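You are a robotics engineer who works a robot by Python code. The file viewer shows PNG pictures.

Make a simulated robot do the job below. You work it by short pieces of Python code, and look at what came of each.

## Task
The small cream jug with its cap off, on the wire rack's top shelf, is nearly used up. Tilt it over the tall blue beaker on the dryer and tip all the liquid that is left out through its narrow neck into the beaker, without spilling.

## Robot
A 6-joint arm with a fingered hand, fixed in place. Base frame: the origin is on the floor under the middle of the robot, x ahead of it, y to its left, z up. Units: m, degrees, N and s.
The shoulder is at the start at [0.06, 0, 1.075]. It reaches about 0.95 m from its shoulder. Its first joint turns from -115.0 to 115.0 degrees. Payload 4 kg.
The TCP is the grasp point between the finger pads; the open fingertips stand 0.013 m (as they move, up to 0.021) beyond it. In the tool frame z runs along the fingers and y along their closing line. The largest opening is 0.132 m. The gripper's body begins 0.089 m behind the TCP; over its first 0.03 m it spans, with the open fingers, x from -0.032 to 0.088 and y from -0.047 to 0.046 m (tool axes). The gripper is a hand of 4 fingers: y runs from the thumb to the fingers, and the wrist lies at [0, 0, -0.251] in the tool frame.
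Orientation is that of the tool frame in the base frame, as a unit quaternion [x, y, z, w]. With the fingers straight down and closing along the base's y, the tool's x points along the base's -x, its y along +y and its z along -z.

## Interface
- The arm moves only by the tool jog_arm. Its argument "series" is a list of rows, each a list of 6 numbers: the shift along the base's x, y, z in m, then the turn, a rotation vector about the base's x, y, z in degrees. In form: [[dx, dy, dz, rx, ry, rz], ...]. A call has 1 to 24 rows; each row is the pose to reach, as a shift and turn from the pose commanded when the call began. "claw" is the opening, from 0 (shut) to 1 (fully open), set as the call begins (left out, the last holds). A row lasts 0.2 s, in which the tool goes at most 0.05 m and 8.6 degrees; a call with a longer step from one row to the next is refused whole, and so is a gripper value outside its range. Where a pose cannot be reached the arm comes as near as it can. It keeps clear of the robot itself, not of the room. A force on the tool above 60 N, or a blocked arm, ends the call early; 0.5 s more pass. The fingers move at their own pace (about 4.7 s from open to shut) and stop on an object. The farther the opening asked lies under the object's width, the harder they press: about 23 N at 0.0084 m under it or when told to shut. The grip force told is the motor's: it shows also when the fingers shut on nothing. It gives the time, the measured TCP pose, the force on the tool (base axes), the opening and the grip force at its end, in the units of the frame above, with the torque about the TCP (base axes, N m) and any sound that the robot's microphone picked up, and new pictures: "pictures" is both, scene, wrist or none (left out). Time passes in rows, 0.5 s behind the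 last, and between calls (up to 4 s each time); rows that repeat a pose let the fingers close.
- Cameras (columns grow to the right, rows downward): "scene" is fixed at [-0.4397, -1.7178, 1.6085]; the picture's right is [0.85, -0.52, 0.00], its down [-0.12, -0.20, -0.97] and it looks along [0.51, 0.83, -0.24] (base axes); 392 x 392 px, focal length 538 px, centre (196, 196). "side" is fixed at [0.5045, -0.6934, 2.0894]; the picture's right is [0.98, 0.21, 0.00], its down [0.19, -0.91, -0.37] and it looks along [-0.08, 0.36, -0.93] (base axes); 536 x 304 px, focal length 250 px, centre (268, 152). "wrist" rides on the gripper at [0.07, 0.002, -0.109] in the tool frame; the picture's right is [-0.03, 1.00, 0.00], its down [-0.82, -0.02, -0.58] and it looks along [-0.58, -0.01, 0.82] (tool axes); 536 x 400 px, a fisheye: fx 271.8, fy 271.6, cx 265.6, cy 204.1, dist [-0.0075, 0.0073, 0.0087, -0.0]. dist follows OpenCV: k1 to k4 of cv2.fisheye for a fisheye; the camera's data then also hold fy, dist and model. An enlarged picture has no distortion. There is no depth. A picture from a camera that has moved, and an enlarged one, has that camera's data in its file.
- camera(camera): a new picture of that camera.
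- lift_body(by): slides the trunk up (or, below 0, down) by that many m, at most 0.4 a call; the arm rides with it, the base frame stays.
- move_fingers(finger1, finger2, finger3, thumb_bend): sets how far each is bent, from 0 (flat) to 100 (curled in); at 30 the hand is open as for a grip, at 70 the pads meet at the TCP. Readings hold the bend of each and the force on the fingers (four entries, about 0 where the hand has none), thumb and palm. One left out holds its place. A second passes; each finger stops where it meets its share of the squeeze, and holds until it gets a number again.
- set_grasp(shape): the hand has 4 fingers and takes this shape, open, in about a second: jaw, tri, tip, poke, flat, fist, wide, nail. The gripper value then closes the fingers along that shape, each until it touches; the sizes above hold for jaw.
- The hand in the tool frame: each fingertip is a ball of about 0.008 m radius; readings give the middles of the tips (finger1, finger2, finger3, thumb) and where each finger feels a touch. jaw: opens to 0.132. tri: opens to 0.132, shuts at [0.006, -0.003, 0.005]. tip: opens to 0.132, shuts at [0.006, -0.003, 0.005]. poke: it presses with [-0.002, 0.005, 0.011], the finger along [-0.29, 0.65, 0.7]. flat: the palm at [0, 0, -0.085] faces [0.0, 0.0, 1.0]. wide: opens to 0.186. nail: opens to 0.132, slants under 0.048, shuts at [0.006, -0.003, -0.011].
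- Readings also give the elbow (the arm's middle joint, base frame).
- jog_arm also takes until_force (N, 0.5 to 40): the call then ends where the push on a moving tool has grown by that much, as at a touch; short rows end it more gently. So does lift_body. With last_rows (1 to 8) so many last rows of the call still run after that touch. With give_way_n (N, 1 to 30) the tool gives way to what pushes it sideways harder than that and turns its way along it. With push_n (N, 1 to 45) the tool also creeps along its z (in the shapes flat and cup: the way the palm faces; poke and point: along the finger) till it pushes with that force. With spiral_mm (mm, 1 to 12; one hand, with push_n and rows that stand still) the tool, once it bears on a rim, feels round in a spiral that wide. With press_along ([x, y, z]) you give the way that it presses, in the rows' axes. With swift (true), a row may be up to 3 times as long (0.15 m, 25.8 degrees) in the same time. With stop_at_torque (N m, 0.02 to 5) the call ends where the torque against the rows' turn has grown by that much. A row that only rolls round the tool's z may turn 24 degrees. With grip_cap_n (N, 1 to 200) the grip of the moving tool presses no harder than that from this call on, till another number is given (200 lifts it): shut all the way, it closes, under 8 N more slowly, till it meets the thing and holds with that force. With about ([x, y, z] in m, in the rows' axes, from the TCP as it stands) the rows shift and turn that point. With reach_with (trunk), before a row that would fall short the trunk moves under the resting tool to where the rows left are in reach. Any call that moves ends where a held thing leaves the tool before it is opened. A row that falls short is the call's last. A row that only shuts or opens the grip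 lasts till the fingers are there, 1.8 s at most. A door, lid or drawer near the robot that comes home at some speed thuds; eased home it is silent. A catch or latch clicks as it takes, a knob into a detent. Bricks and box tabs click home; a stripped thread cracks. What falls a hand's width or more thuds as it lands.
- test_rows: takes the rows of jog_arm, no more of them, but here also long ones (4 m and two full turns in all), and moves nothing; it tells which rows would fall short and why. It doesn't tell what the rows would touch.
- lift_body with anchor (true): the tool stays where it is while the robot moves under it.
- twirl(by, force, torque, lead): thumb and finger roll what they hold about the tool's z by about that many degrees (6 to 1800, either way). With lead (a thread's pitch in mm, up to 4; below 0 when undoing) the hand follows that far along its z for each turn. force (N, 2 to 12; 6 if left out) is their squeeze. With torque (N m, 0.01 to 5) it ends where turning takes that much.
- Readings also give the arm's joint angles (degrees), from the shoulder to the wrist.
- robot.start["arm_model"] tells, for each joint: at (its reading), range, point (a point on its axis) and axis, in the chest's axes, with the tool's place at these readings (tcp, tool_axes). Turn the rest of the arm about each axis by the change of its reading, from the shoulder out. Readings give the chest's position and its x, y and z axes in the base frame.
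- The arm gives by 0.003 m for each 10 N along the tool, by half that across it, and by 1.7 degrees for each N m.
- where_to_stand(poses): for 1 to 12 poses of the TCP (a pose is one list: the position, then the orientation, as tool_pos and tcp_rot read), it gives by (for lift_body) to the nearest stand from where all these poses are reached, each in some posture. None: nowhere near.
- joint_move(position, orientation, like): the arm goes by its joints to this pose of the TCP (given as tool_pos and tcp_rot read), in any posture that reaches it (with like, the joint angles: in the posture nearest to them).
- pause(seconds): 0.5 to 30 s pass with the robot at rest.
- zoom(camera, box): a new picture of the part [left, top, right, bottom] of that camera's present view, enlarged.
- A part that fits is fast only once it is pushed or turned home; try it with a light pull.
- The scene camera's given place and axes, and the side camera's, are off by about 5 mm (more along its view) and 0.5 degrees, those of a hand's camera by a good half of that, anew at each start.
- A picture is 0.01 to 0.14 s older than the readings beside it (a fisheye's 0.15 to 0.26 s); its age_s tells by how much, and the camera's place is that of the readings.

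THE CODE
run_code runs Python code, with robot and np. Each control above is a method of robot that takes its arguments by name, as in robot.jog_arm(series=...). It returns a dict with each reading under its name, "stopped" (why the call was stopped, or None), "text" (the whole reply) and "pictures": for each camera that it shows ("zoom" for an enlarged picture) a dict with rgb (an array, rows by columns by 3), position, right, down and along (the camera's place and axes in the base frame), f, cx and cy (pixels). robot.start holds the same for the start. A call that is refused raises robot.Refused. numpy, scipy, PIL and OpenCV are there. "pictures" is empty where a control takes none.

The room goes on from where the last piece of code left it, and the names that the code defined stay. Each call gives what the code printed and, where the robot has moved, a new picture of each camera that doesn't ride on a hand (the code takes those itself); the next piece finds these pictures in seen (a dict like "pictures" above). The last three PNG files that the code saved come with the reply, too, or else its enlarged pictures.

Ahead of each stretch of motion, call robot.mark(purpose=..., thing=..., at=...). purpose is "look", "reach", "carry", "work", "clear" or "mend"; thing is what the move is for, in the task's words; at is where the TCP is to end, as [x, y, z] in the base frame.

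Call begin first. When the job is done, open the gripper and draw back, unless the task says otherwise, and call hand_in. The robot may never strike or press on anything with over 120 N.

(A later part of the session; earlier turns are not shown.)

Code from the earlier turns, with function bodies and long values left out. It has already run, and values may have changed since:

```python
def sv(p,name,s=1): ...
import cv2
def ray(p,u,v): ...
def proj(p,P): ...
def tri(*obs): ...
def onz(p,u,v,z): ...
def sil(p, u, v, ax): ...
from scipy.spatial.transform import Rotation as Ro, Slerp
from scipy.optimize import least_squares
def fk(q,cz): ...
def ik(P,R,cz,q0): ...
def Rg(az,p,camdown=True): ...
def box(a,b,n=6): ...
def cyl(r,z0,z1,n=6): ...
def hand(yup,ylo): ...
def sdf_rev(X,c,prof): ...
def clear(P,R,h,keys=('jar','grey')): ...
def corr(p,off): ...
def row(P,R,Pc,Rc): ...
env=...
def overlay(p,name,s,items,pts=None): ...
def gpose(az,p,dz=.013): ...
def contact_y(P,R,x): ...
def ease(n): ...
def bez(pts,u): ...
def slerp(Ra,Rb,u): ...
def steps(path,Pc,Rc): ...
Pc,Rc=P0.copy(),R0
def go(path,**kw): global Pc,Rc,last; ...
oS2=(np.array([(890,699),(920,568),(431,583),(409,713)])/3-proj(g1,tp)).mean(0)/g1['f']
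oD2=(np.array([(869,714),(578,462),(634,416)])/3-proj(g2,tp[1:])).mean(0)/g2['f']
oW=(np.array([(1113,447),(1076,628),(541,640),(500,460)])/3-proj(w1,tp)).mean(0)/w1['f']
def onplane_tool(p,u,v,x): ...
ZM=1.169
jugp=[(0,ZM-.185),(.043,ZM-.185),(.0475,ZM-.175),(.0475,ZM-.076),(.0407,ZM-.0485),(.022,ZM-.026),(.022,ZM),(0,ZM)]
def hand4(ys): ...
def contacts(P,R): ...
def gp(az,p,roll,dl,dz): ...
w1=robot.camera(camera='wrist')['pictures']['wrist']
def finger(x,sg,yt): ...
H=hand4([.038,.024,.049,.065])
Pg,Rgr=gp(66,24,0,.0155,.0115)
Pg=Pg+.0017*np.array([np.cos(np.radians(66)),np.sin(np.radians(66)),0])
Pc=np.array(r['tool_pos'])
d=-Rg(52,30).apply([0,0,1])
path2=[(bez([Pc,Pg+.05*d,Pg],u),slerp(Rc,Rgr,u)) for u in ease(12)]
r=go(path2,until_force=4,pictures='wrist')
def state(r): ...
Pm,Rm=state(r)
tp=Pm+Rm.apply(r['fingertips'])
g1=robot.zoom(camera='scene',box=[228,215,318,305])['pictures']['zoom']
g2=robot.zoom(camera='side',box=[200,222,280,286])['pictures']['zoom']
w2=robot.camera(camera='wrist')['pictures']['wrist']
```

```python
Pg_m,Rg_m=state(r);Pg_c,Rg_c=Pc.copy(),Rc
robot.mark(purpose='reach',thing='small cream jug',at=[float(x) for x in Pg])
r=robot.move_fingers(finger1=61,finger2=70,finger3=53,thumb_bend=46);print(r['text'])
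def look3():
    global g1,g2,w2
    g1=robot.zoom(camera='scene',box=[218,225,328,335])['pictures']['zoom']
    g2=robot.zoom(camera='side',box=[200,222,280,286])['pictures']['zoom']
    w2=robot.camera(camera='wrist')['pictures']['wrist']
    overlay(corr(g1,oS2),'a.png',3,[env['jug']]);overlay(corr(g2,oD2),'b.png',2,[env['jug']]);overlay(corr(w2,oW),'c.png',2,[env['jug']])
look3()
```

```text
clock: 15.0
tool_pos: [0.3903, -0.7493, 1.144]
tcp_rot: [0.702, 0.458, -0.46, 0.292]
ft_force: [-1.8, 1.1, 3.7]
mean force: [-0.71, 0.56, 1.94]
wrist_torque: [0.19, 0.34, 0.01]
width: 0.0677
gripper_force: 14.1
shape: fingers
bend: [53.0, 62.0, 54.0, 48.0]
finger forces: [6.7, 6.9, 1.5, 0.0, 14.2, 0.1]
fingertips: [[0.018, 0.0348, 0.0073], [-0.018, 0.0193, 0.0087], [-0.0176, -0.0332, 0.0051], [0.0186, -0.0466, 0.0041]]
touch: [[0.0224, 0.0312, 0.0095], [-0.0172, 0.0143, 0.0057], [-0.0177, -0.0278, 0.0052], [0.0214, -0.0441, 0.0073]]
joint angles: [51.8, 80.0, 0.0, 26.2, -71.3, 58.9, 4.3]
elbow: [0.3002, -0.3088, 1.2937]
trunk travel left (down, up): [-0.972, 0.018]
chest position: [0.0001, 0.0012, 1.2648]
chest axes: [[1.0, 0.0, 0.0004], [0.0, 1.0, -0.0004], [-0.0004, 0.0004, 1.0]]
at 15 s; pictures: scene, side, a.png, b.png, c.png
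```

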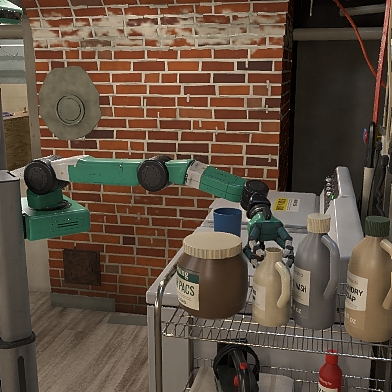

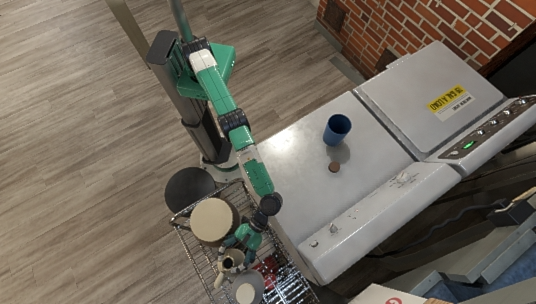

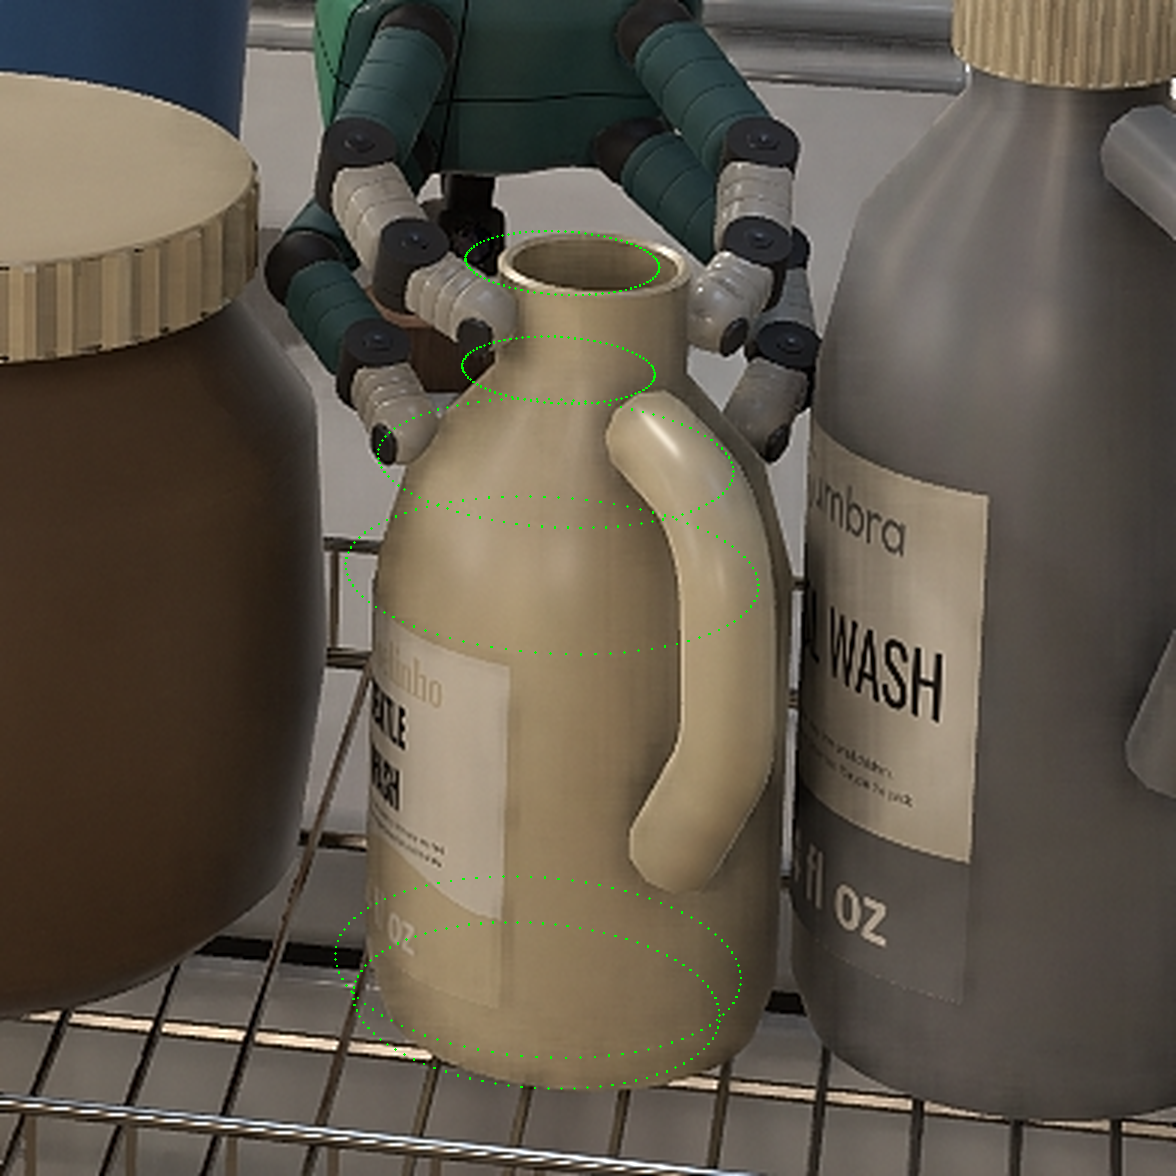

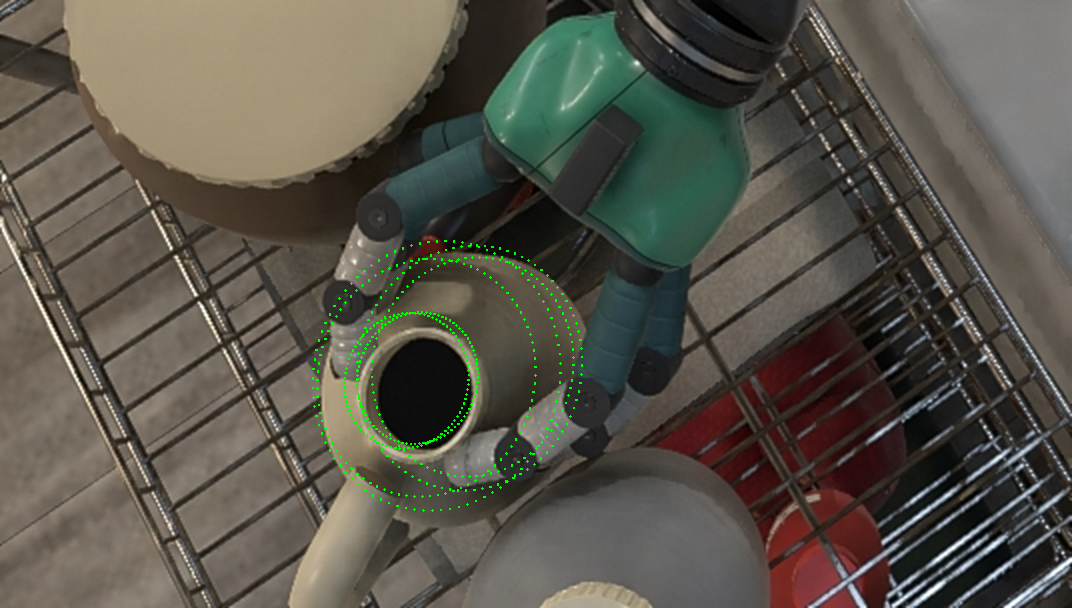

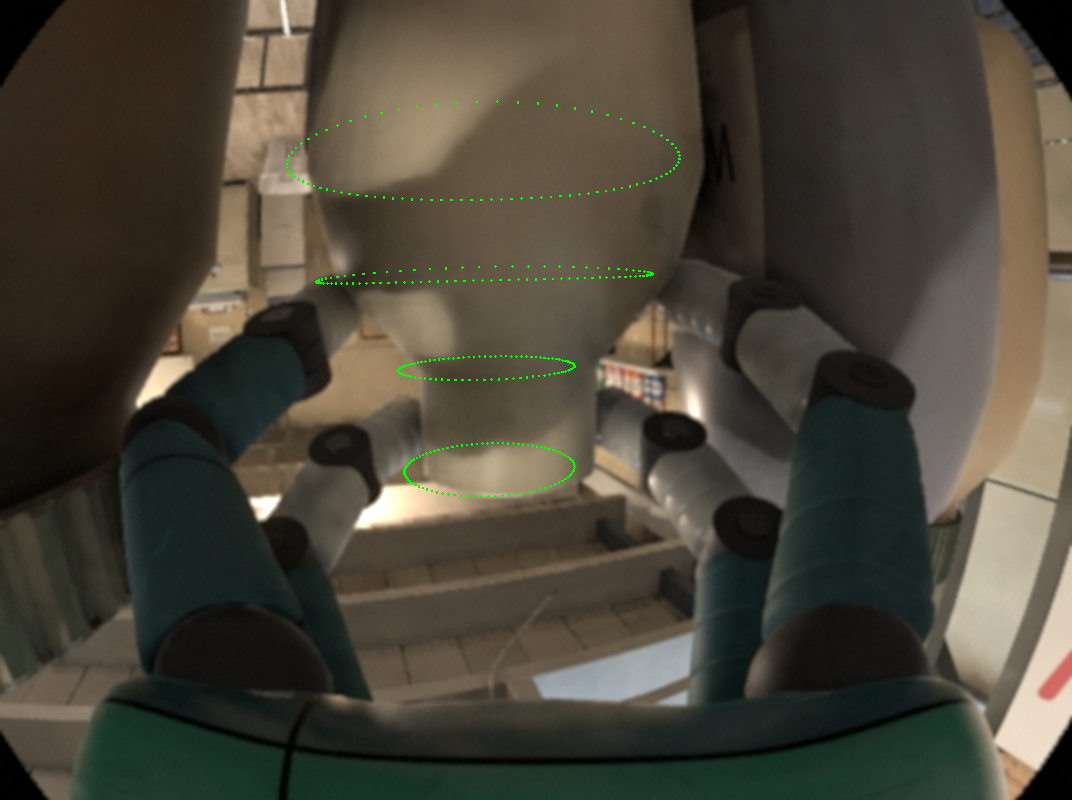

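```python
r=robot.move_fingers(finger3=57);print(r['text'])
look3()
```

```text
clock: 16.3
tool_pos: [0.3916, -0.7499, 1.144]
tcp_rot: [0.703, 0.457, -0.458, 0.295]
ft_force: [-0.1, 0.7, 3.4]
mean force: [-0.11, 1.24, 3.48]
wrist_torque: [0.06, 0.13, 0.04]
width: 0.0685
gripper_force: 11.0
shape: fingers
bend: [54.0, 63.0, 54.0, 47.0]
finger forces: [5.3, 5.5, 6.5, 0.1, 5.7, 0.0]
fingertips: [[0.0183, 0.0336, 0.0069], [-0.0183, 0.0177, 0.0078], [-0.0176, -0.0345, 0.0057], [0.0184, -0.0499, 0.0054]]
touch: [[0.022, 0.0291, 0.0088], [-0.0167, 0.0127, 0.006], [-0.0179, -0.0292, 0.0045], [0.0209, -0.0459, 0.0072]]
joint angles: [51.8, 80.0, 0.0, 26.2, -71.3, 58.7, 4.6]
elbow: [0.3002, -0.3088, 1.2937]
trunk travel left (down, up): [-0.972, 0.018]
chest position: [0.0003, 0.0011, 1.2647]
chest axes: [[1.0, 0.0, 0.0002], [0.0, 1.0, -0.0004], [-0.0002, 0.0004, 1.0]]
at 16 s; pictures: scene, side, a.png, b.png, c.png
```

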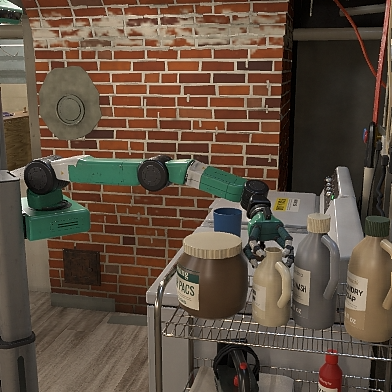

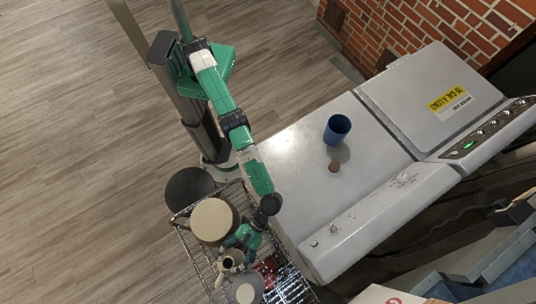

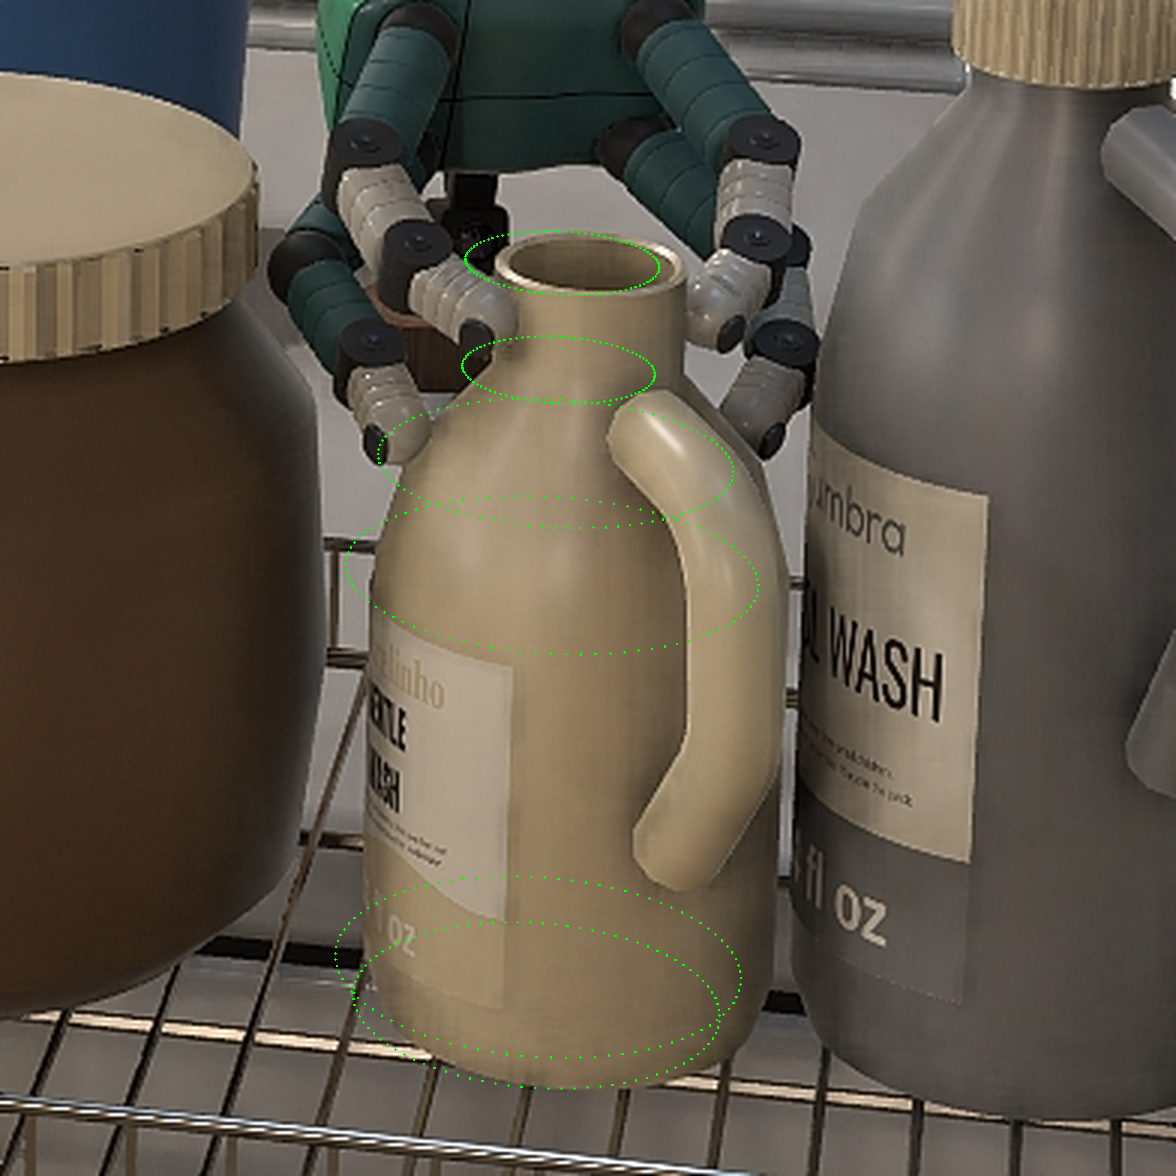

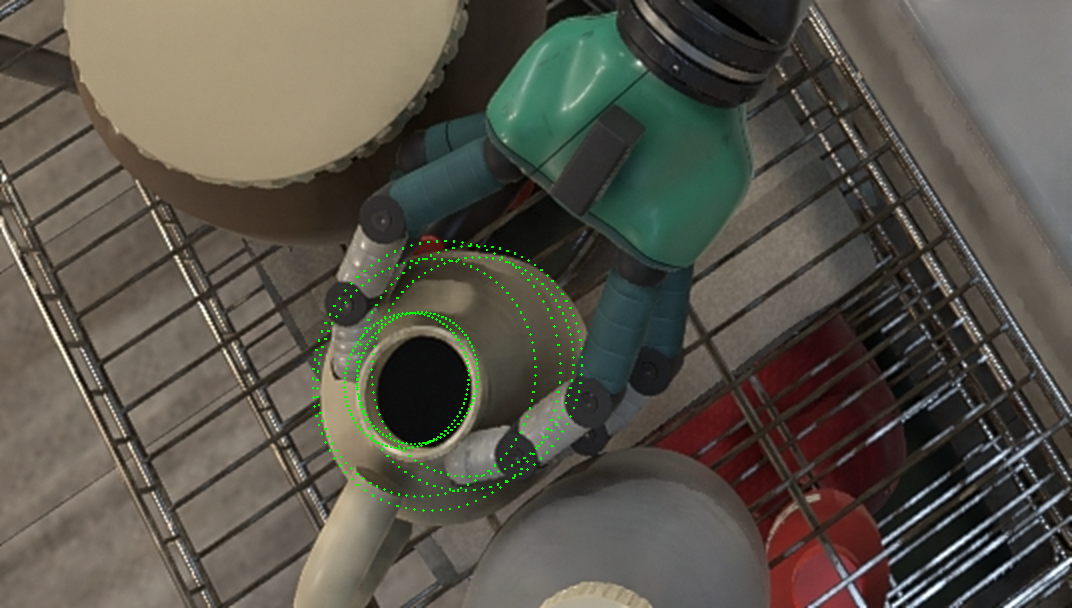

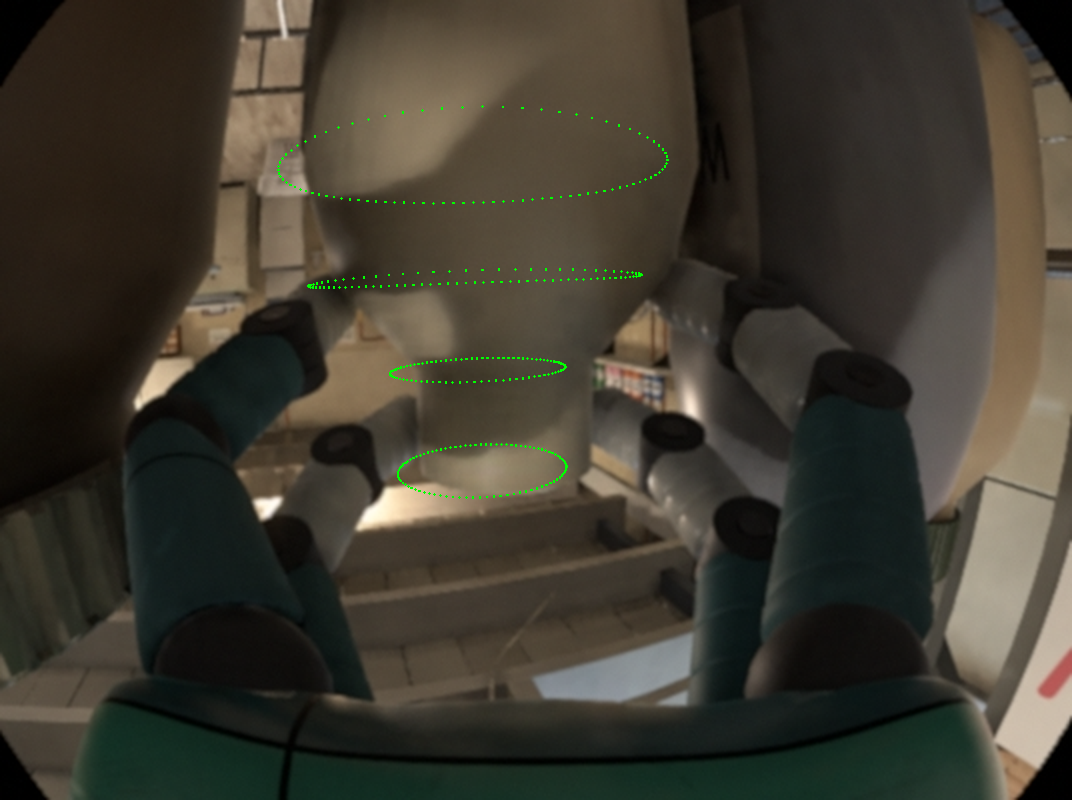

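```python
Pm,Rm=state(r)
M3=tri((corr(g1,oS2),590/3,265/3),(corr(g2,oD2),417/2,393/2));print(M3)
J3=M3[0][:2]
hp=onz(corr(g2,oD2),316/2,600/2,1.105);print(hp,np.degrees(np.arctan2(hp[1]-J3[1],hp[0]-J3[0])),np.linalg.norm(hp[:2]-J3))
ha=np.arctan2(hp[1]-J3[1],hp[0]-J3[0])
def jugcloud(ha):
    pr=np.array(jugp)[1:-1];zs_=np.r_[np.linspace(pr[0,1],ZM,24),pr[:,1]];rs=np.interp(zs_,pr[:,1],pr[:,0])
    body=np.array([[r_*np.cos(a_),r_*np.sin(a_),z_-ZM,0] for r_,z_ in zip(rs,zs_) for a_ in np.linspace(0,2*np.pi,36,endpoint=False)])
    hc=np.array([(.034,-.026),(.062,-.030),(.081,-.046),(.086,-.07),(.081,-.095),(.065,-.113),(.048,-.123)])
    t=np.linspace(0,6,25);hr=np.interp(t,range(7),hc[:,0]);hz=np.interp(t,range(7),hc[:,1])
    return body,np.c_[hr*np.cos(ha),hr*np.sin(ha),hz,np.full(25,.0105)]
body,hnd=jugcloud(ha)
# jug frame: origin at the mouth, z up its axis; pose in the (commanded) tool frame
mT=Rc.inv().apply(np.r_[J3,ZM]-Pc);RjT=Rc.inv();print('mouth in tool',mT)
def loaded(mT,RjT,ys=(.0336,.0177,.0345,.05)):
    d=hand4(ys);d['body']=np.c_[mT+RjT.apply(body[:,:3]),body[:,3]];d['handle']=np.c_[mT+RjT.apply(hnd[:,:3]),hnd[:,3]];return d
HL=loaded(mT,RjT)
overlay(corr(g1,oS2),'a.png',2,[(J3,jugp)],hnd[:,:3]+np.r_[J3,ZM])
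for dxyz in [(0,0,0),(0,.003,.015),(.003,.008,.025),(.01,.02,.04),(.02,.035,.06),(.03,.05,.08),(.045,.075,.10),(.06,.11,.12),(.08,.15,.13)]:
    P=Pc+dxyz;print(dxyz,np.linalg.norm(P-Rc.apply([0,0,.251])-[.06,0,1.265]).round(4),clear(P,Rc,HL))
```

```text
(array([ 0.3801, -0.7541,  1.1686]), [0.0003, 0.0003])
[ 0.3534 -0.833   1.105 ] -108.69597562528749 0.08329525796826609
mouth in tool [-0.02674643 -0.00955938 -0.00362902]
(0, 0, 0) 0.6888 {'jar': (0.0026, 'th'), 'grey': (0.005, 'body')}
(0, 0.003, 0.015) 0.6862 {'jar': (0.0007, 'th'), 'grey': (0.0068, 'body')}
(0.003, 0.008, 0.025) 0.6842 {'jar': (0.0006, 'th'), 'grey': (0.0076, 'body')}
(0.01, 0.02, 0.04) 0.6796 {'jar': (0.0078, 'th'), 'grey': (0.011, 'body')}
(0.02, 0.035, 0.06) 0.6756 {'jar': (0.0053, 'body'), 'grey': (0.0168, 'body')}
(0.03, 0.05, 0.08) 0.6727 {'jar': (0.0053, 'body'), 'grey': (0.025, 'body')}
(0.045, 0.075, 0.1) 0.6672 {'jar': (0.009, 'body'), 'grey': (0.0313, 'handle')}
(0.06, 0.11, 0.12) 0.657 {'jar': (0.017, 'body'), 'grey': (0.0536, 'handle')}
(0.08, 0.15, 0.13) 0.6486 {'jar': (0.0385, 'body'), 'grey': (0.0858, 'handle')}
at 16 s; pictures: a.png
```

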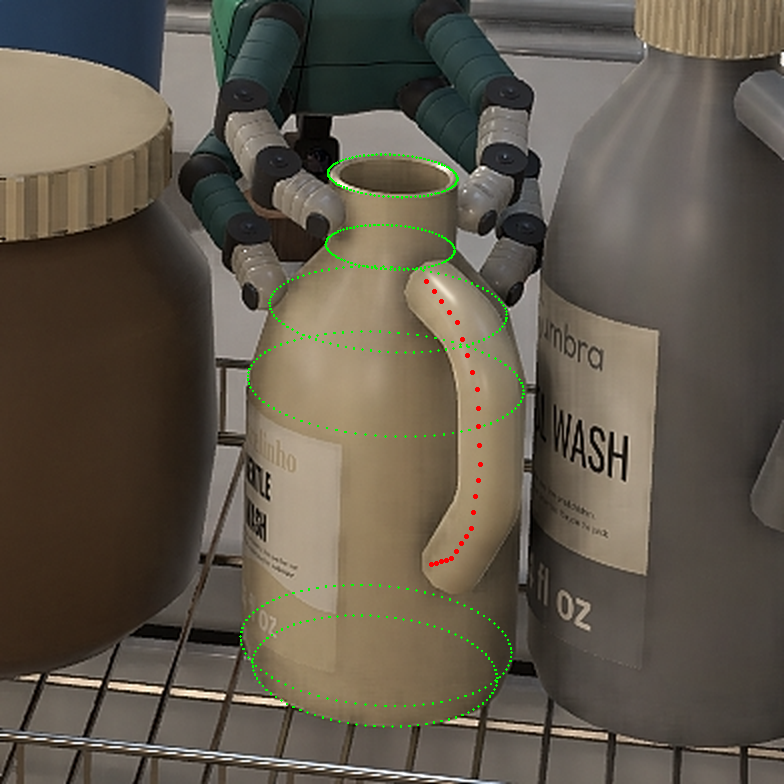

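```python
body,hnd=jugcloud(np.radians(-103));HL=loaded(mT,RjT)
Pgrip=Pc.copy()
robot.mark(purpose='carry',thing='small cream jug',at=[.72,-.09,1.16])
r=go([(Pgrip+np.array([.006,.007,.022])*u,Rc) for u in list(ease(5))+[1,1]]);print(r['text'])
look3()
```

```text
clock: 17.9
tool_pos: [0.3975, -0.744, 1.1635]
tcp_rot: [0.705, 0.457, -0.457, 0.293]
ft_force: [-0.4, 0.3, -2.3]
mean force: [-0.24, 0.36, -1.54]
wrist_torque: [0.1, 0.02, -0.03]
width: 0.0654
gripper_force: 11.7
shape: fingers
bend: [54.0, 63.0, 54.0, 48.0]
finger forces: [4.9, 6.2, 5.2, 0.0, 7.0, 0.1]
fingertips: [[0.0188, 0.0338, 0.0073], [-0.0184, 0.0185, 0.009], [-0.0181, -0.0339, 0.0063], [0.0189, -0.0463, 0.0049]]
touch: [[0.0214, 0.0299, 0.0087], [-0.0178, 0.0131, 0.006], [-0.018, -0.0273, 0.0047], [0.0202, -0.0426, 0.0078]]
joint angles: [51.1, 77.3, 0.0, 28.5, -70.9, 59.5, 4.5]
elbow: [0.3038, -0.3023, 1.313]
joints allow a turn about the tool's z of: [160.0, -170.0]
trunk travel left (down, up): [-0.972, 0.018]
chest position: [0.0006, 0.0005, 1.2647]
chest axes: [[1.0, 0.0, -0.0001], [0.0, 1.0, 0.0002], [0.0001, -0.0002, 1.0]]
at 18 s; pictures: scene, side, a.png, b.png, c.png
```

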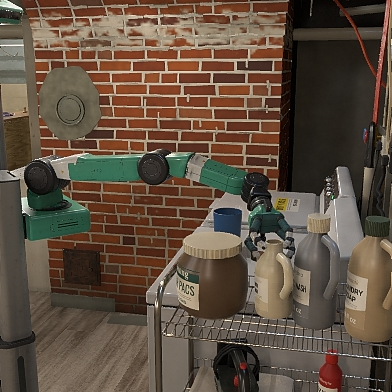

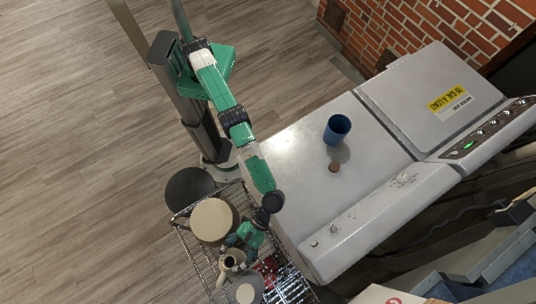

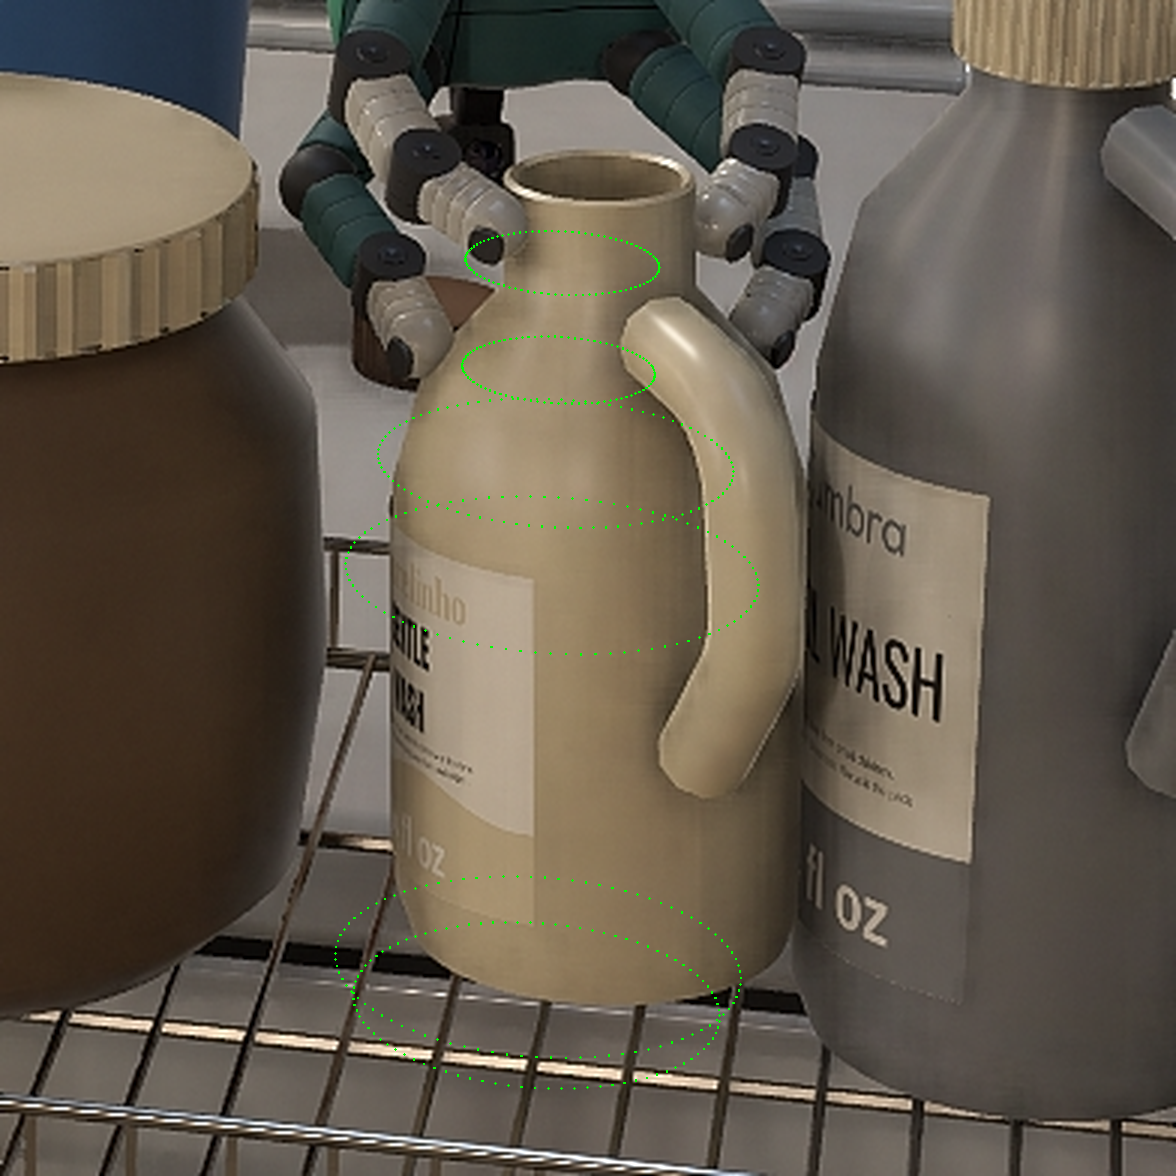

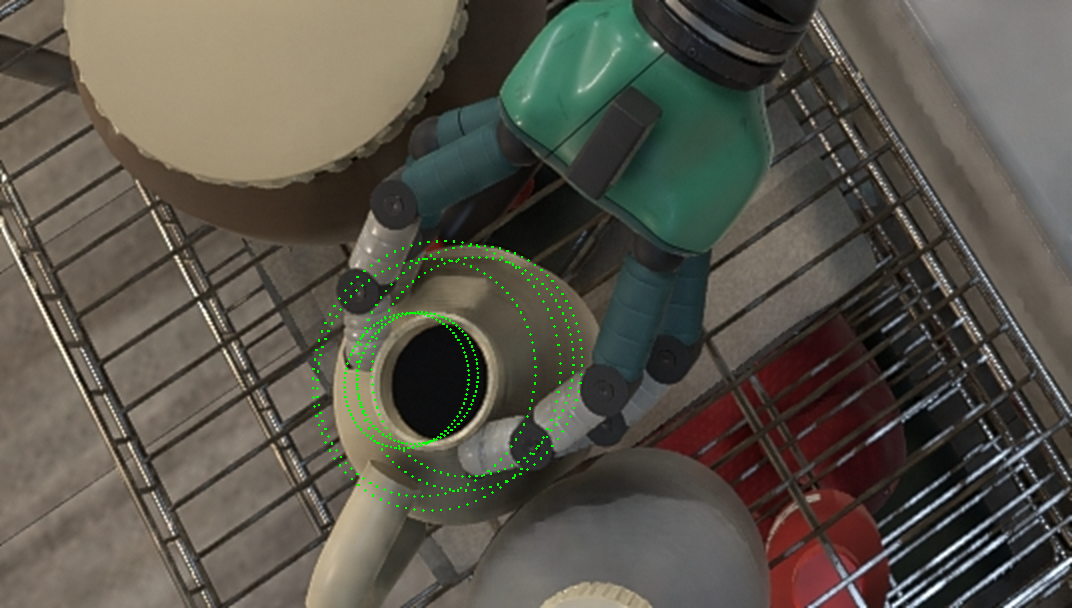

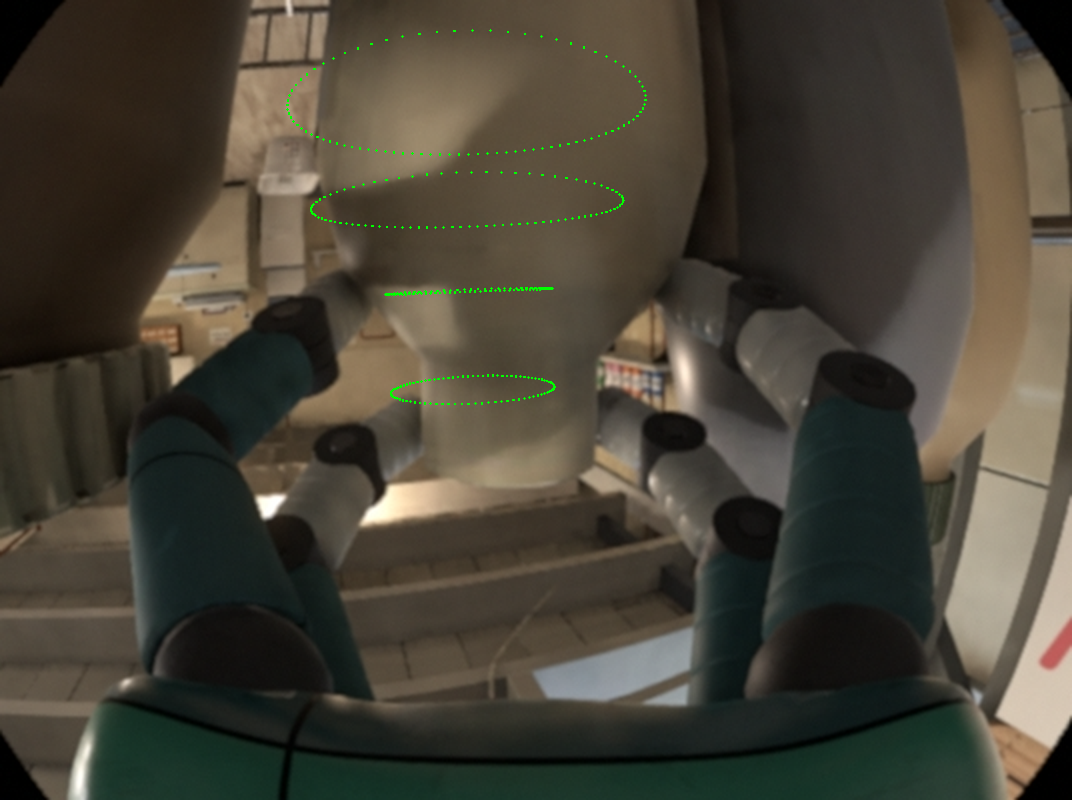

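```python
ga,wa=g1,w2
r=robot.pause(seconds=2);print(r['text'])
g1=robot.zoom(camera='scene',box=[218,225,328,335])['pictures']['zoom']
w2=robot.camera(camera='wrist')['pictures']['wrist']
def shift(A,B,box):
    l,t,r_,b_=box
    a_=cv2.cvtColor(A['rgb'].astype('uint8'),cv2.COLOR_RGB2GRAY).astype('float32')[t:b_,l:r_];c_=cv2.cvtColor(B['rgb'].astype('uint8'),cv2.COLOR_RGB2GRAY).astype('float32')[t:b_,l:r_]
    return cv2.findTransformECC(a_,c_,np.eye(2,3,dtype='float32'),cv2.MOTION_TRANSLATION)[1][:,2]
k=1.33/g1['f']*1000
for n,bx in [('mouth',(172,45,228,75)),('label',(132,185,185,300)),('knuckle',(105,5,140,35)),('grey',(275,160,335,290))]: print(n,(shift(ga,g1,bx)*k).round(2),'mm')
sv(g1,'a.png',2)
```

```text
clock: 19.9
tool_pos: [0.3975, -0.744, 1.1635]
tcp_rot: [0.705, 0.457, -0.457, 0.293]
ft_force: [-0.1, 0.3, -1.8]
mean force: [-0.28, 0.41, -1.92]
wrist_torque: [0.11, 0.02, 0.02]
width: 0.0654
gripper_force: 11.7
shape: fingers
bend: [54.0, 63.0, 54.0, 48.0]
finger forces: [4.8, 6.2, 5.3, 0.0, 7.0, 0.1]
fingertips: [[0.0188, 0.0338, 0.0073], [-0.0184, 0.0185, 0.009], [-0.0181, -0.0339, 0.0063], [0.0189, -0.0463, 0.0049]]
touch: [[0.0215, 0.0299, 0.0091], [-0.0163, 0.0127, 0.0065], [-0.0174, -0.0273, 0.0047], [0.0213, -0.0418, 0.0076]]
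joint angles: [51.1, 77.3, 0.0, 28.5, -70.9, 59.5, 4.5]
elbow: [0.3038, -0.3023, 1.313]
trunk travel left (down, up): [-0.972, 0.018]
chest position: [0.0006, 0.0005, 1.2647]
chest axes: [[1.0, 0.0, -0.0001], [0.0, 1.0, 0.0001], [0.0001, -0.0001, 1.0]]
mouth [-0.02  0.06] mm
label [0.01 0.07] mm
knuckle [-0.02  0.05] mm
grey [0.01 0.01] mm
at 20 s; pictures: scene, side, a.png
```

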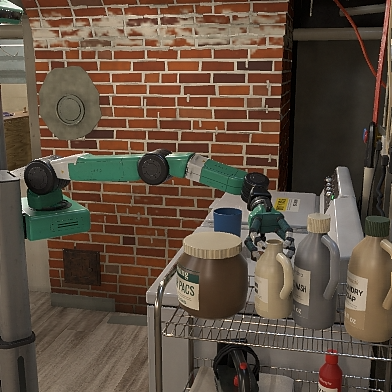

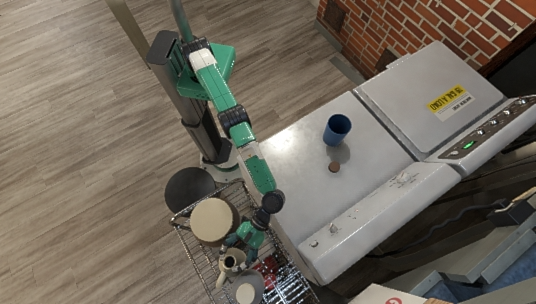

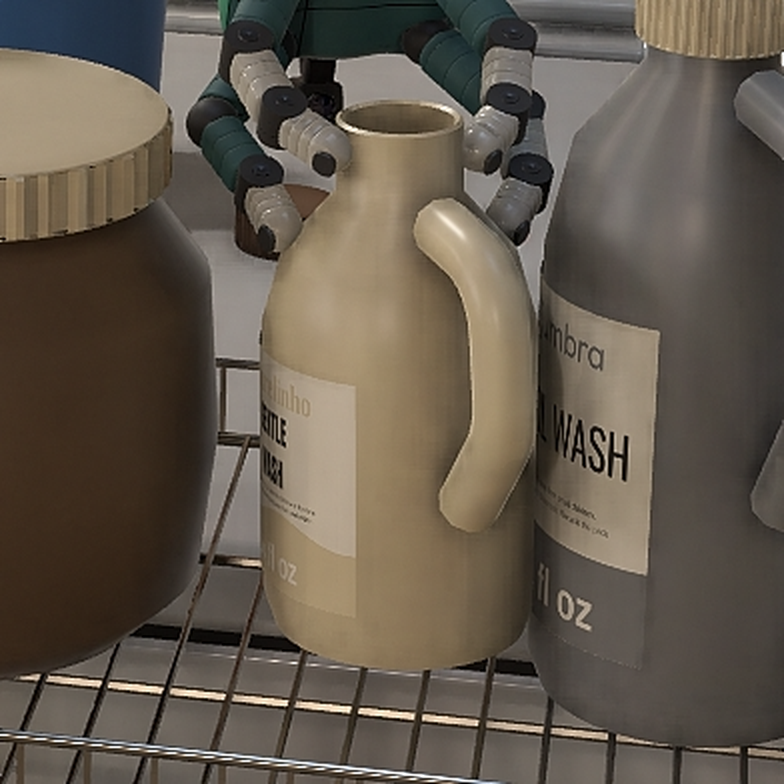

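```python
def seg_res(p,u,v,m,ax):
    # signed distance (m) by which a ray misses the jug's surface
    o,d=ray(p,u,v);t0=(m-.08*ax-o)@d;ts=t0+np.linspace(-.13,.13,521);X=o+ts[:,None]*d-m
    z=X@ax;rr=np.linalg.norm(X-z[:,None]*ax,axis=1)
    return sdf_rev(np.c_[rr,0*rr,z+ZM],(0,0),jugp).min()
def fitjug(obs,m0,R0_,cent=()):
    def un(x): return m0+x[:3],Ro.from_rotvec(R0_.apply([x[3],x[4],0]))*R0_
    def f(x):
        m,Rj=un(x);ax=Rj.apply([0,0,1]);o_=[seg_res(p,u,v,m,ax) for p,u,v in obs]
        for p,u,v in cent:
            o,d=ray(p,u,v);o_+=list(2*np.cross(m-o,d))
        return np.r_[o_,x[:3]*.02,x[3:]*.002]
    s_=least_squares(f,np.zeros(5),diff_step=None,x_scale=[.001]*3+[.01]*2);return (*un(s_.x),np.abs(s_.fun).max())
A_,B_,C_=corr(ga,oS2),corr(g2,oD2),corr(wa,oW)
obs=[(A_,u/3,v/3) for u,v in [(392,520),(391,700),(392,880),(800,860),(600,1004),(503,270),(697,270)]]+[(B_,u/2,v/2) for u,v in [(333,400),(480,247),(560,280),(597,330),(470,523)]]+[(C_,u/2,v/2) for u,v in [(326,10),(319,150),(704,10),(707,150),(423,450),(597,440)]]
m,Rj,e=fitjug(obs,Pc+Rc.apply(mT),Rc*RjT,[(A_,599/3,178/3),(B_,430/2,380/2)])
print(m,Rj.apply([0,0,1]),e, Pc+Rc.apply(mT))
mT=Rc.inv().apply(m-Pc);RjT=Rc.inv()*Rj;HL=loaded(mT,RjT,(.0338,.0185,.034,.0463));print(mT,clear(Pc,Rc,HL))
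Bk=np.array([.717,-.085,1.064])
def jugR(a_az,th,side):
    # jug frame: yawed so the hand points along a_az, then tipped by th about that direction
    return Ro.from_rotvec(side*np.radians(th)*np.array([np.cos(np.radians(a_az)),np.sin(np.radians(a_az)),0]))*Ro.from_euler('z',a_az+114,degrees=True)
def toolpose(m,Rj):
    R=Rj*RjT.inv();return m-R.apply(mT),R
for side in (1,-1):
    for a_az in (-90,-70,-50,-30):
        q=np.array(last['joint angles']);q[0]=0;o=[]
        for th in range(0,161,20):
            P,R=toolpose(Bk+[0,0,np.interp(th,[0,90,160],[.15,.07,.035])],jugR(a_az,th,side));q,e=ik(P,R,1.265,q)
            if th%80==0:o.append(q.round(0).astype(int).tolist())
        print(side,a_az,o)
```

```text
[ 0.38661821 -0.74824412  1.18695247] [-0.01649264  0.032454    0.99933715] 0.0031947037497567013 [ 0.3861 -0.7471  1.191 ]
[-0.02338823 -0.00862062 -0.00122045] {'jar': (0.0046, 'th'), 'grey': (-0.0024, 'body')}
1 -90 [[-13, 74, 0, 31, -62, 96, 17], [-15, 68, 0, 73, -95, 80, 130], [-14, 95, 0, 36, -106, 108, 194]]
1 -70 [[-13, 56, 0, 72, -73, 71, 32], [-12, 60, 0, 96, -119, 73, 149], [-13, 83, 0, 72, -115, 104, 221]]
1 -50 [[-11, 46, 0, 95, -94, 53, 44], [-6, 56, 0, 112, -148, 74, 163], [-8, 78, 0, 92, -134, 106, 238]]
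1 -30 [[-5, 40, 0, 110, -128, 43, 62], [5, 54, 0, 118, -180, 78, 169], [0, 76, 0, 102, -160, 112, 246]]
-1 -90 [[-13, 74, 0, 31, -62, 96, 17], [-12, 93, 0, 13, -75, 121, -61], [-13, 104, 0, 13, -104, 117, -141]]
-1 -70 [[-13, 56, 0, 72, -73, 71, 32], [-14, 88, 0, 28, -78, 106, -55], [-14, 91, 0, 49, -105, 109, -113]]
-1 -50 [[-11, 46, 0, 95, -94, 53, 44], [-15, 70, 0, 73, -88, 87, -30], [-12, 82, 0, 78, -117, 106, -90]]
-1 -30 [[-5, 40, 0, 110, -128, 43, 62], [-12, 62, 0, 96, -110, 79, -13], [-6, 78, 0, 94, -137, 109, -75]]
at 20 s; pictures: none, as the robot has not moved
```

```python
from scipy.interpolate import PchipInterpolator as Pch
env['beaker']=(Bk[:2],[(0,.915),(.049,.915),(.056,Bk[2]),(0,Bk[2])])
AZ=-45;eh=np.array([np.cos(np.radians(AZ+90)),np.sin(np.radians(AZ+90)),0]);ea=np.array([np.cos(np.radians(AZ)),np.sin(np.radians(AZ)),0])
m_now=Pc+Rc.apply(mT);Rj_now=Rc*RjT
mA=Bk-.135*eh+[0,0,.135]
kn=np.array([m_now,m_now+[.006,.014,.012],m_now+[.022,.036,.028],m_now+[.05,.08,.045],m_now+[.085,.16,.055],m_now+[.16,.37,.04],mA])
sd_=np.r_[0,np.cumsum(np.linalg.norm(np.diff(kn,axis=0),axis=1))];L=sd_[-1];cv=Pch(sd_,kn)
def sm(t): t=np.clip(t,0,1);return t*t*(3-2*t)
t=np.arange(1,25)/24;ss=L*sm(t**1.35)
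pathA=[]
for s_,t_ in zip(ss,t):
    yaw=-114+(AZ+114)*sm((t_-.3)/.7);th=20*sm((t_-.65)/.35)
    Rj=jugR(yaw,th,-1)*slerp(Rj_now,Ro.identity(),sm(t_/.3))
    pathA.append(toolpose(cv(s_),Rj))
print(steps(pathA,Pc,Rc))
q=np.array(last['joint angles'])
for P,R in pathA:
    q,e=ik(P,R,1.265,q);print(P.round(3),q.round(0),round(e,4),[v for v in clear(P,R,HL,('jar','grey','beaker')).values()])
def test(path): print(robot.test_rows(series=[[float(x) for x in row(P,R,Pc,Rc)] for P,R in path])['text'])
test(pathA)
```

```text
(np.float64(0.04547095225053855), np.float64(6.344105967402855))
[ 0.398 -0.744  1.165] [ 51.  77.   0.  29. -71.  59.   5.] 0.0 [(0.0045, 'th'), (-0.002, 'body'), (0.4191, 'wrist')]
[ 0.398 -0.742  1.167] [ 51.  77.   0.  30. -71.  59.   5.] 0.0 [(0.0042, 'th'), (-0.0006, 'body'), (0.4187, 'wrist')]
[ 0.4   -0.739  1.169] [ 51.  76.   0.  31. -71.  59.   5.] 0.0 [(0.0038, 'th'), (0.0019, 'body'), (0.4174, 'wrist')]
[ 0.402 -0.733  1.174] [ 50.  74.   0.  33. -71.  60.   5.] 0.0 [(0.0053, 'th'), (0.0053, 'body'), (0.4147, 'wrist')]
[ 0.406 -0.725  1.18 ] [ 50.  73.   0.  35. -71.  60.   6.] 0.0 [(0.0099, 'th'), (0.0093, 'body'), (0.4101, 'wrist')]
[ 0.414 -0.715  1.188] [ 49.  71.   0.  37. -71.  61.   6.] 0.0 [(0.0083, 'body'), (0.0141, 'body'), (0.4031, 'wrist')]
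[ 0.424 -0.701  1.196] [ 47.  70.   0.  39. -71.  62.   7.] 0.0 [(0.0082, 'body'), (0.0128, 'handle'), (0.3925, 'wrist')]
[ 0.436 -0.683  1.204] [ 45.  67.   0.  43. -71.  63.   9.] 0.0 [(0.0106, 'body'), (0.0115, 'handle'), (0.3783, 'wrist')]
[ 0.449 -0.659  1.211] [ 43.  63.   0.  50. -73.  62.  13.] 0.0 [(0.0158, 'body'), (0.0193, 'handle'), (0.3605, 'wrist')]
[ 0.462 -0.631  1.216] [ 41.  59.   0.  60. -76.  60.  18.] 0.0 [(0.0247, 'body'), (0.0386, 'handle'), (0.3407, 'wrist')]
[ 0.475 -0.598  1.22 ] [ 38.  54.   0.  69. -79.  58.  23.] 0.0 [(0.0397, 'body'), (0.0677, 'handle'), (0.3192, 'wrist')]
[ 0.489 -0.561  1.22 ] [ 36.  50.   0.  78. -83.  56.  29.] 0.0 [(0.0611, 'body'), (0.1031, 'handle'), (0.2988, 'wrist')]
[ 0.502 -0.522  1.218] [ 32.  47.   0.  87. -88.  54.  35.] 0.0 [(0.0882, 'body'), (0.1437, 'handle'), (0.2824, 'wrist')]
[ 0.516 -0.48   1.216] [ 29.  43.   0.  95. -93.  52.  41.] 0.0 [(0.1203, 'body'), (0.1887, 'handle'), (0.2694, 'wrist')]
[ 0.529 -0.437  1.212] [ 25.  41.   0. 102. -99.  51.  47.] 0.0 [(0.1563, 'body'), (0.237, 'handle'), (0.2479, 'cam')]
[ 0.543 -0.394  1.208] [  22.   39.    0.  108. -104.   51.   52.] 0.0 [(0.1946, 'body'), (0.2872, 'handle'), (0.2234, 'cam')]
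[ 0.556 -0.352  1.203] [  18.   37.    0.  113. -108.   51.   55.] 0.0 [(0.2306, 'body'), (0.3368, 'handle'), (0.204, 'cam')]
[ 0.569 -0.312  1.198] [  14.   37.    0.  116. -110.   52.   55.] 0.0 [(0.263, 'body'), (0.3841, 'handle'), (0.1852, 'f1')]
[ 0.581 -0.275  1.193] [  10.   37.    0.  118. -112.   52.   54.] 0.0 [(0.2914, 'body'), (0.4277, 'handle'), (0.1545, 'body')]
[ 0.592 -0.242  1.188] [   6.   37.    0.  119. -113.   54.   52.] 0.0 [(0.3153, 'body'), (0.4561, 'body'), (0.1272, 'body')]
[ 0.601 -0.214  1.183] [   3.   38.    0.  119. -113.   55.   49.] 0.0 [(0.3347, 'body'), (0.4775, 'body'), (0.1048, 'body')]
[ 0.609 -0.193  1.179] [   0.   39.    0.  119. -113.   55.   47.] 0.0 [(0.3495, 'body'), (0.4932, 'body'), (0.0875, 'body')]
[ 0.614 -0.179  1.177] [  -1.   39.    0.  119. -113.   56.   45.] 0.0 [(0.3589, 'body'), (0.503, 'body'), (0.0769, 'body')]
[ 0.615 -0.174  1.176] [  -2.   40.    0.  119. -113.   56.   45.] 0.0 [(0.3622, 'body'), (0.5064, 'body'), (0.0731, 'body')]
every row is in reach
fingertips at the last pose, as now bent (base frame): [[0.632, -0.156, 1.145], [0.642, -0.17, 1.18], [0.606, -0.202, 1.201], [0.578, -0.207, 1.175]]
at 20 s; pictures: scene, side
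```

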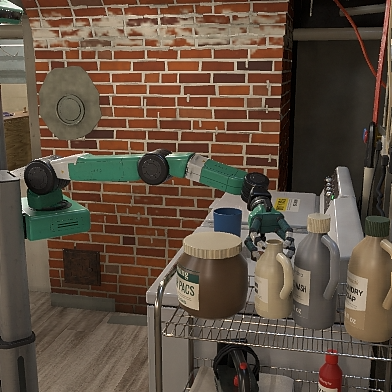

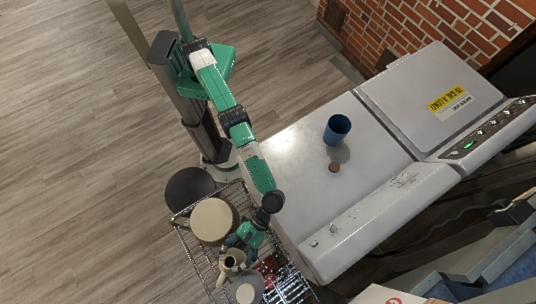

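```python
robot.mark(purpose='carry',thing='small cream jug',at=[float(x) for x in pathA[-1][0]])
r=go(pathA);print(r['text'])
def lookB(extra=None):
    global g1,g2,w2,Pm,Rm
    Pm,Rm=state(last)
    g1=robot.zoom(camera='scene',box=[172,140,282,250])['pictures']['zoom']
    g2=robot.zoom(camera='side',box=[272,95,382,185])['pictures']['zoom']
    w2=robot.camera(camera='wrist')['pictures']['wrist']
    a_=np.linspace(0,2*np.pi,24,endpoint=False)
    pts=np.concatenate([np.c_[r_*np.cos(a_),r_*np.sin(a_),np.full(24,z_-ZM)] for r_,z_ in jugp[2:-1]])
    pts=Pm+Rm.apply(mT+RjT.apply(pts))
    overlay(corr(g1,oS2),'a.png',2,[env['beaker']],pts);overlay(corr(g2,oD2),'b.png',2,[env['beaker']],pts);overlay(corr(w2,oW),'c.png',2,[env['beaker']],pts)
lookB();print(Pm-Pc)
```

```text
clock: 25.4
tool_pos: [0.6152, -0.1734, 1.1735]
tcp_rot: [0.224, 0.806, -0.347, 0.424]
ft_force: [0.5, -0.5, -0.9]
wrist_torque: [0.11, 0.01, -0.02]
width: 0.0607
gripper_force: 9.5
shape: fingers
bend: [54.0, 63.0, 54.0, 49.0]
finger forces: [4.5, 5.2, 5.4, 0.0, 4.4, 0.1]
fingertips: [[0.0178, 0.0327, 0.007], [-0.0184, 0.0185, 0.009], [-0.0181, -0.0339, 0.0063], [0.0191, -0.0421, 0.0043]]
touch: [[0.0206, 0.029, 0.0108], [-0.017, 0.0127, 0.0057], [-0.0184, -0.0285, 0.0049], [0.0209, -0.0394, 0.0092]]
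joint angles: [-2.0, 39.5, 0.0, 118.8, -112.6, 56.2, 44.5]
elbow: [0.3386, 0.0126, 1.541]
joints allow a turn about the tool's z of: [120.0, -210.0]
trunk travel left (down, up): [-0.972, 0.018]
chest position: [0.0005, 0.0006, 1.2647]
chest axes: [[1.0, 0.0, 0.0], [0.0, 1.0, 0.0001], [0.0, -0.0001, 1.0]]
[-6.80896075e-05  7.45370518e-04 -2.18472118e-03]
at 25 s; pictures: scene, side, a.png, b.png, c.png
```

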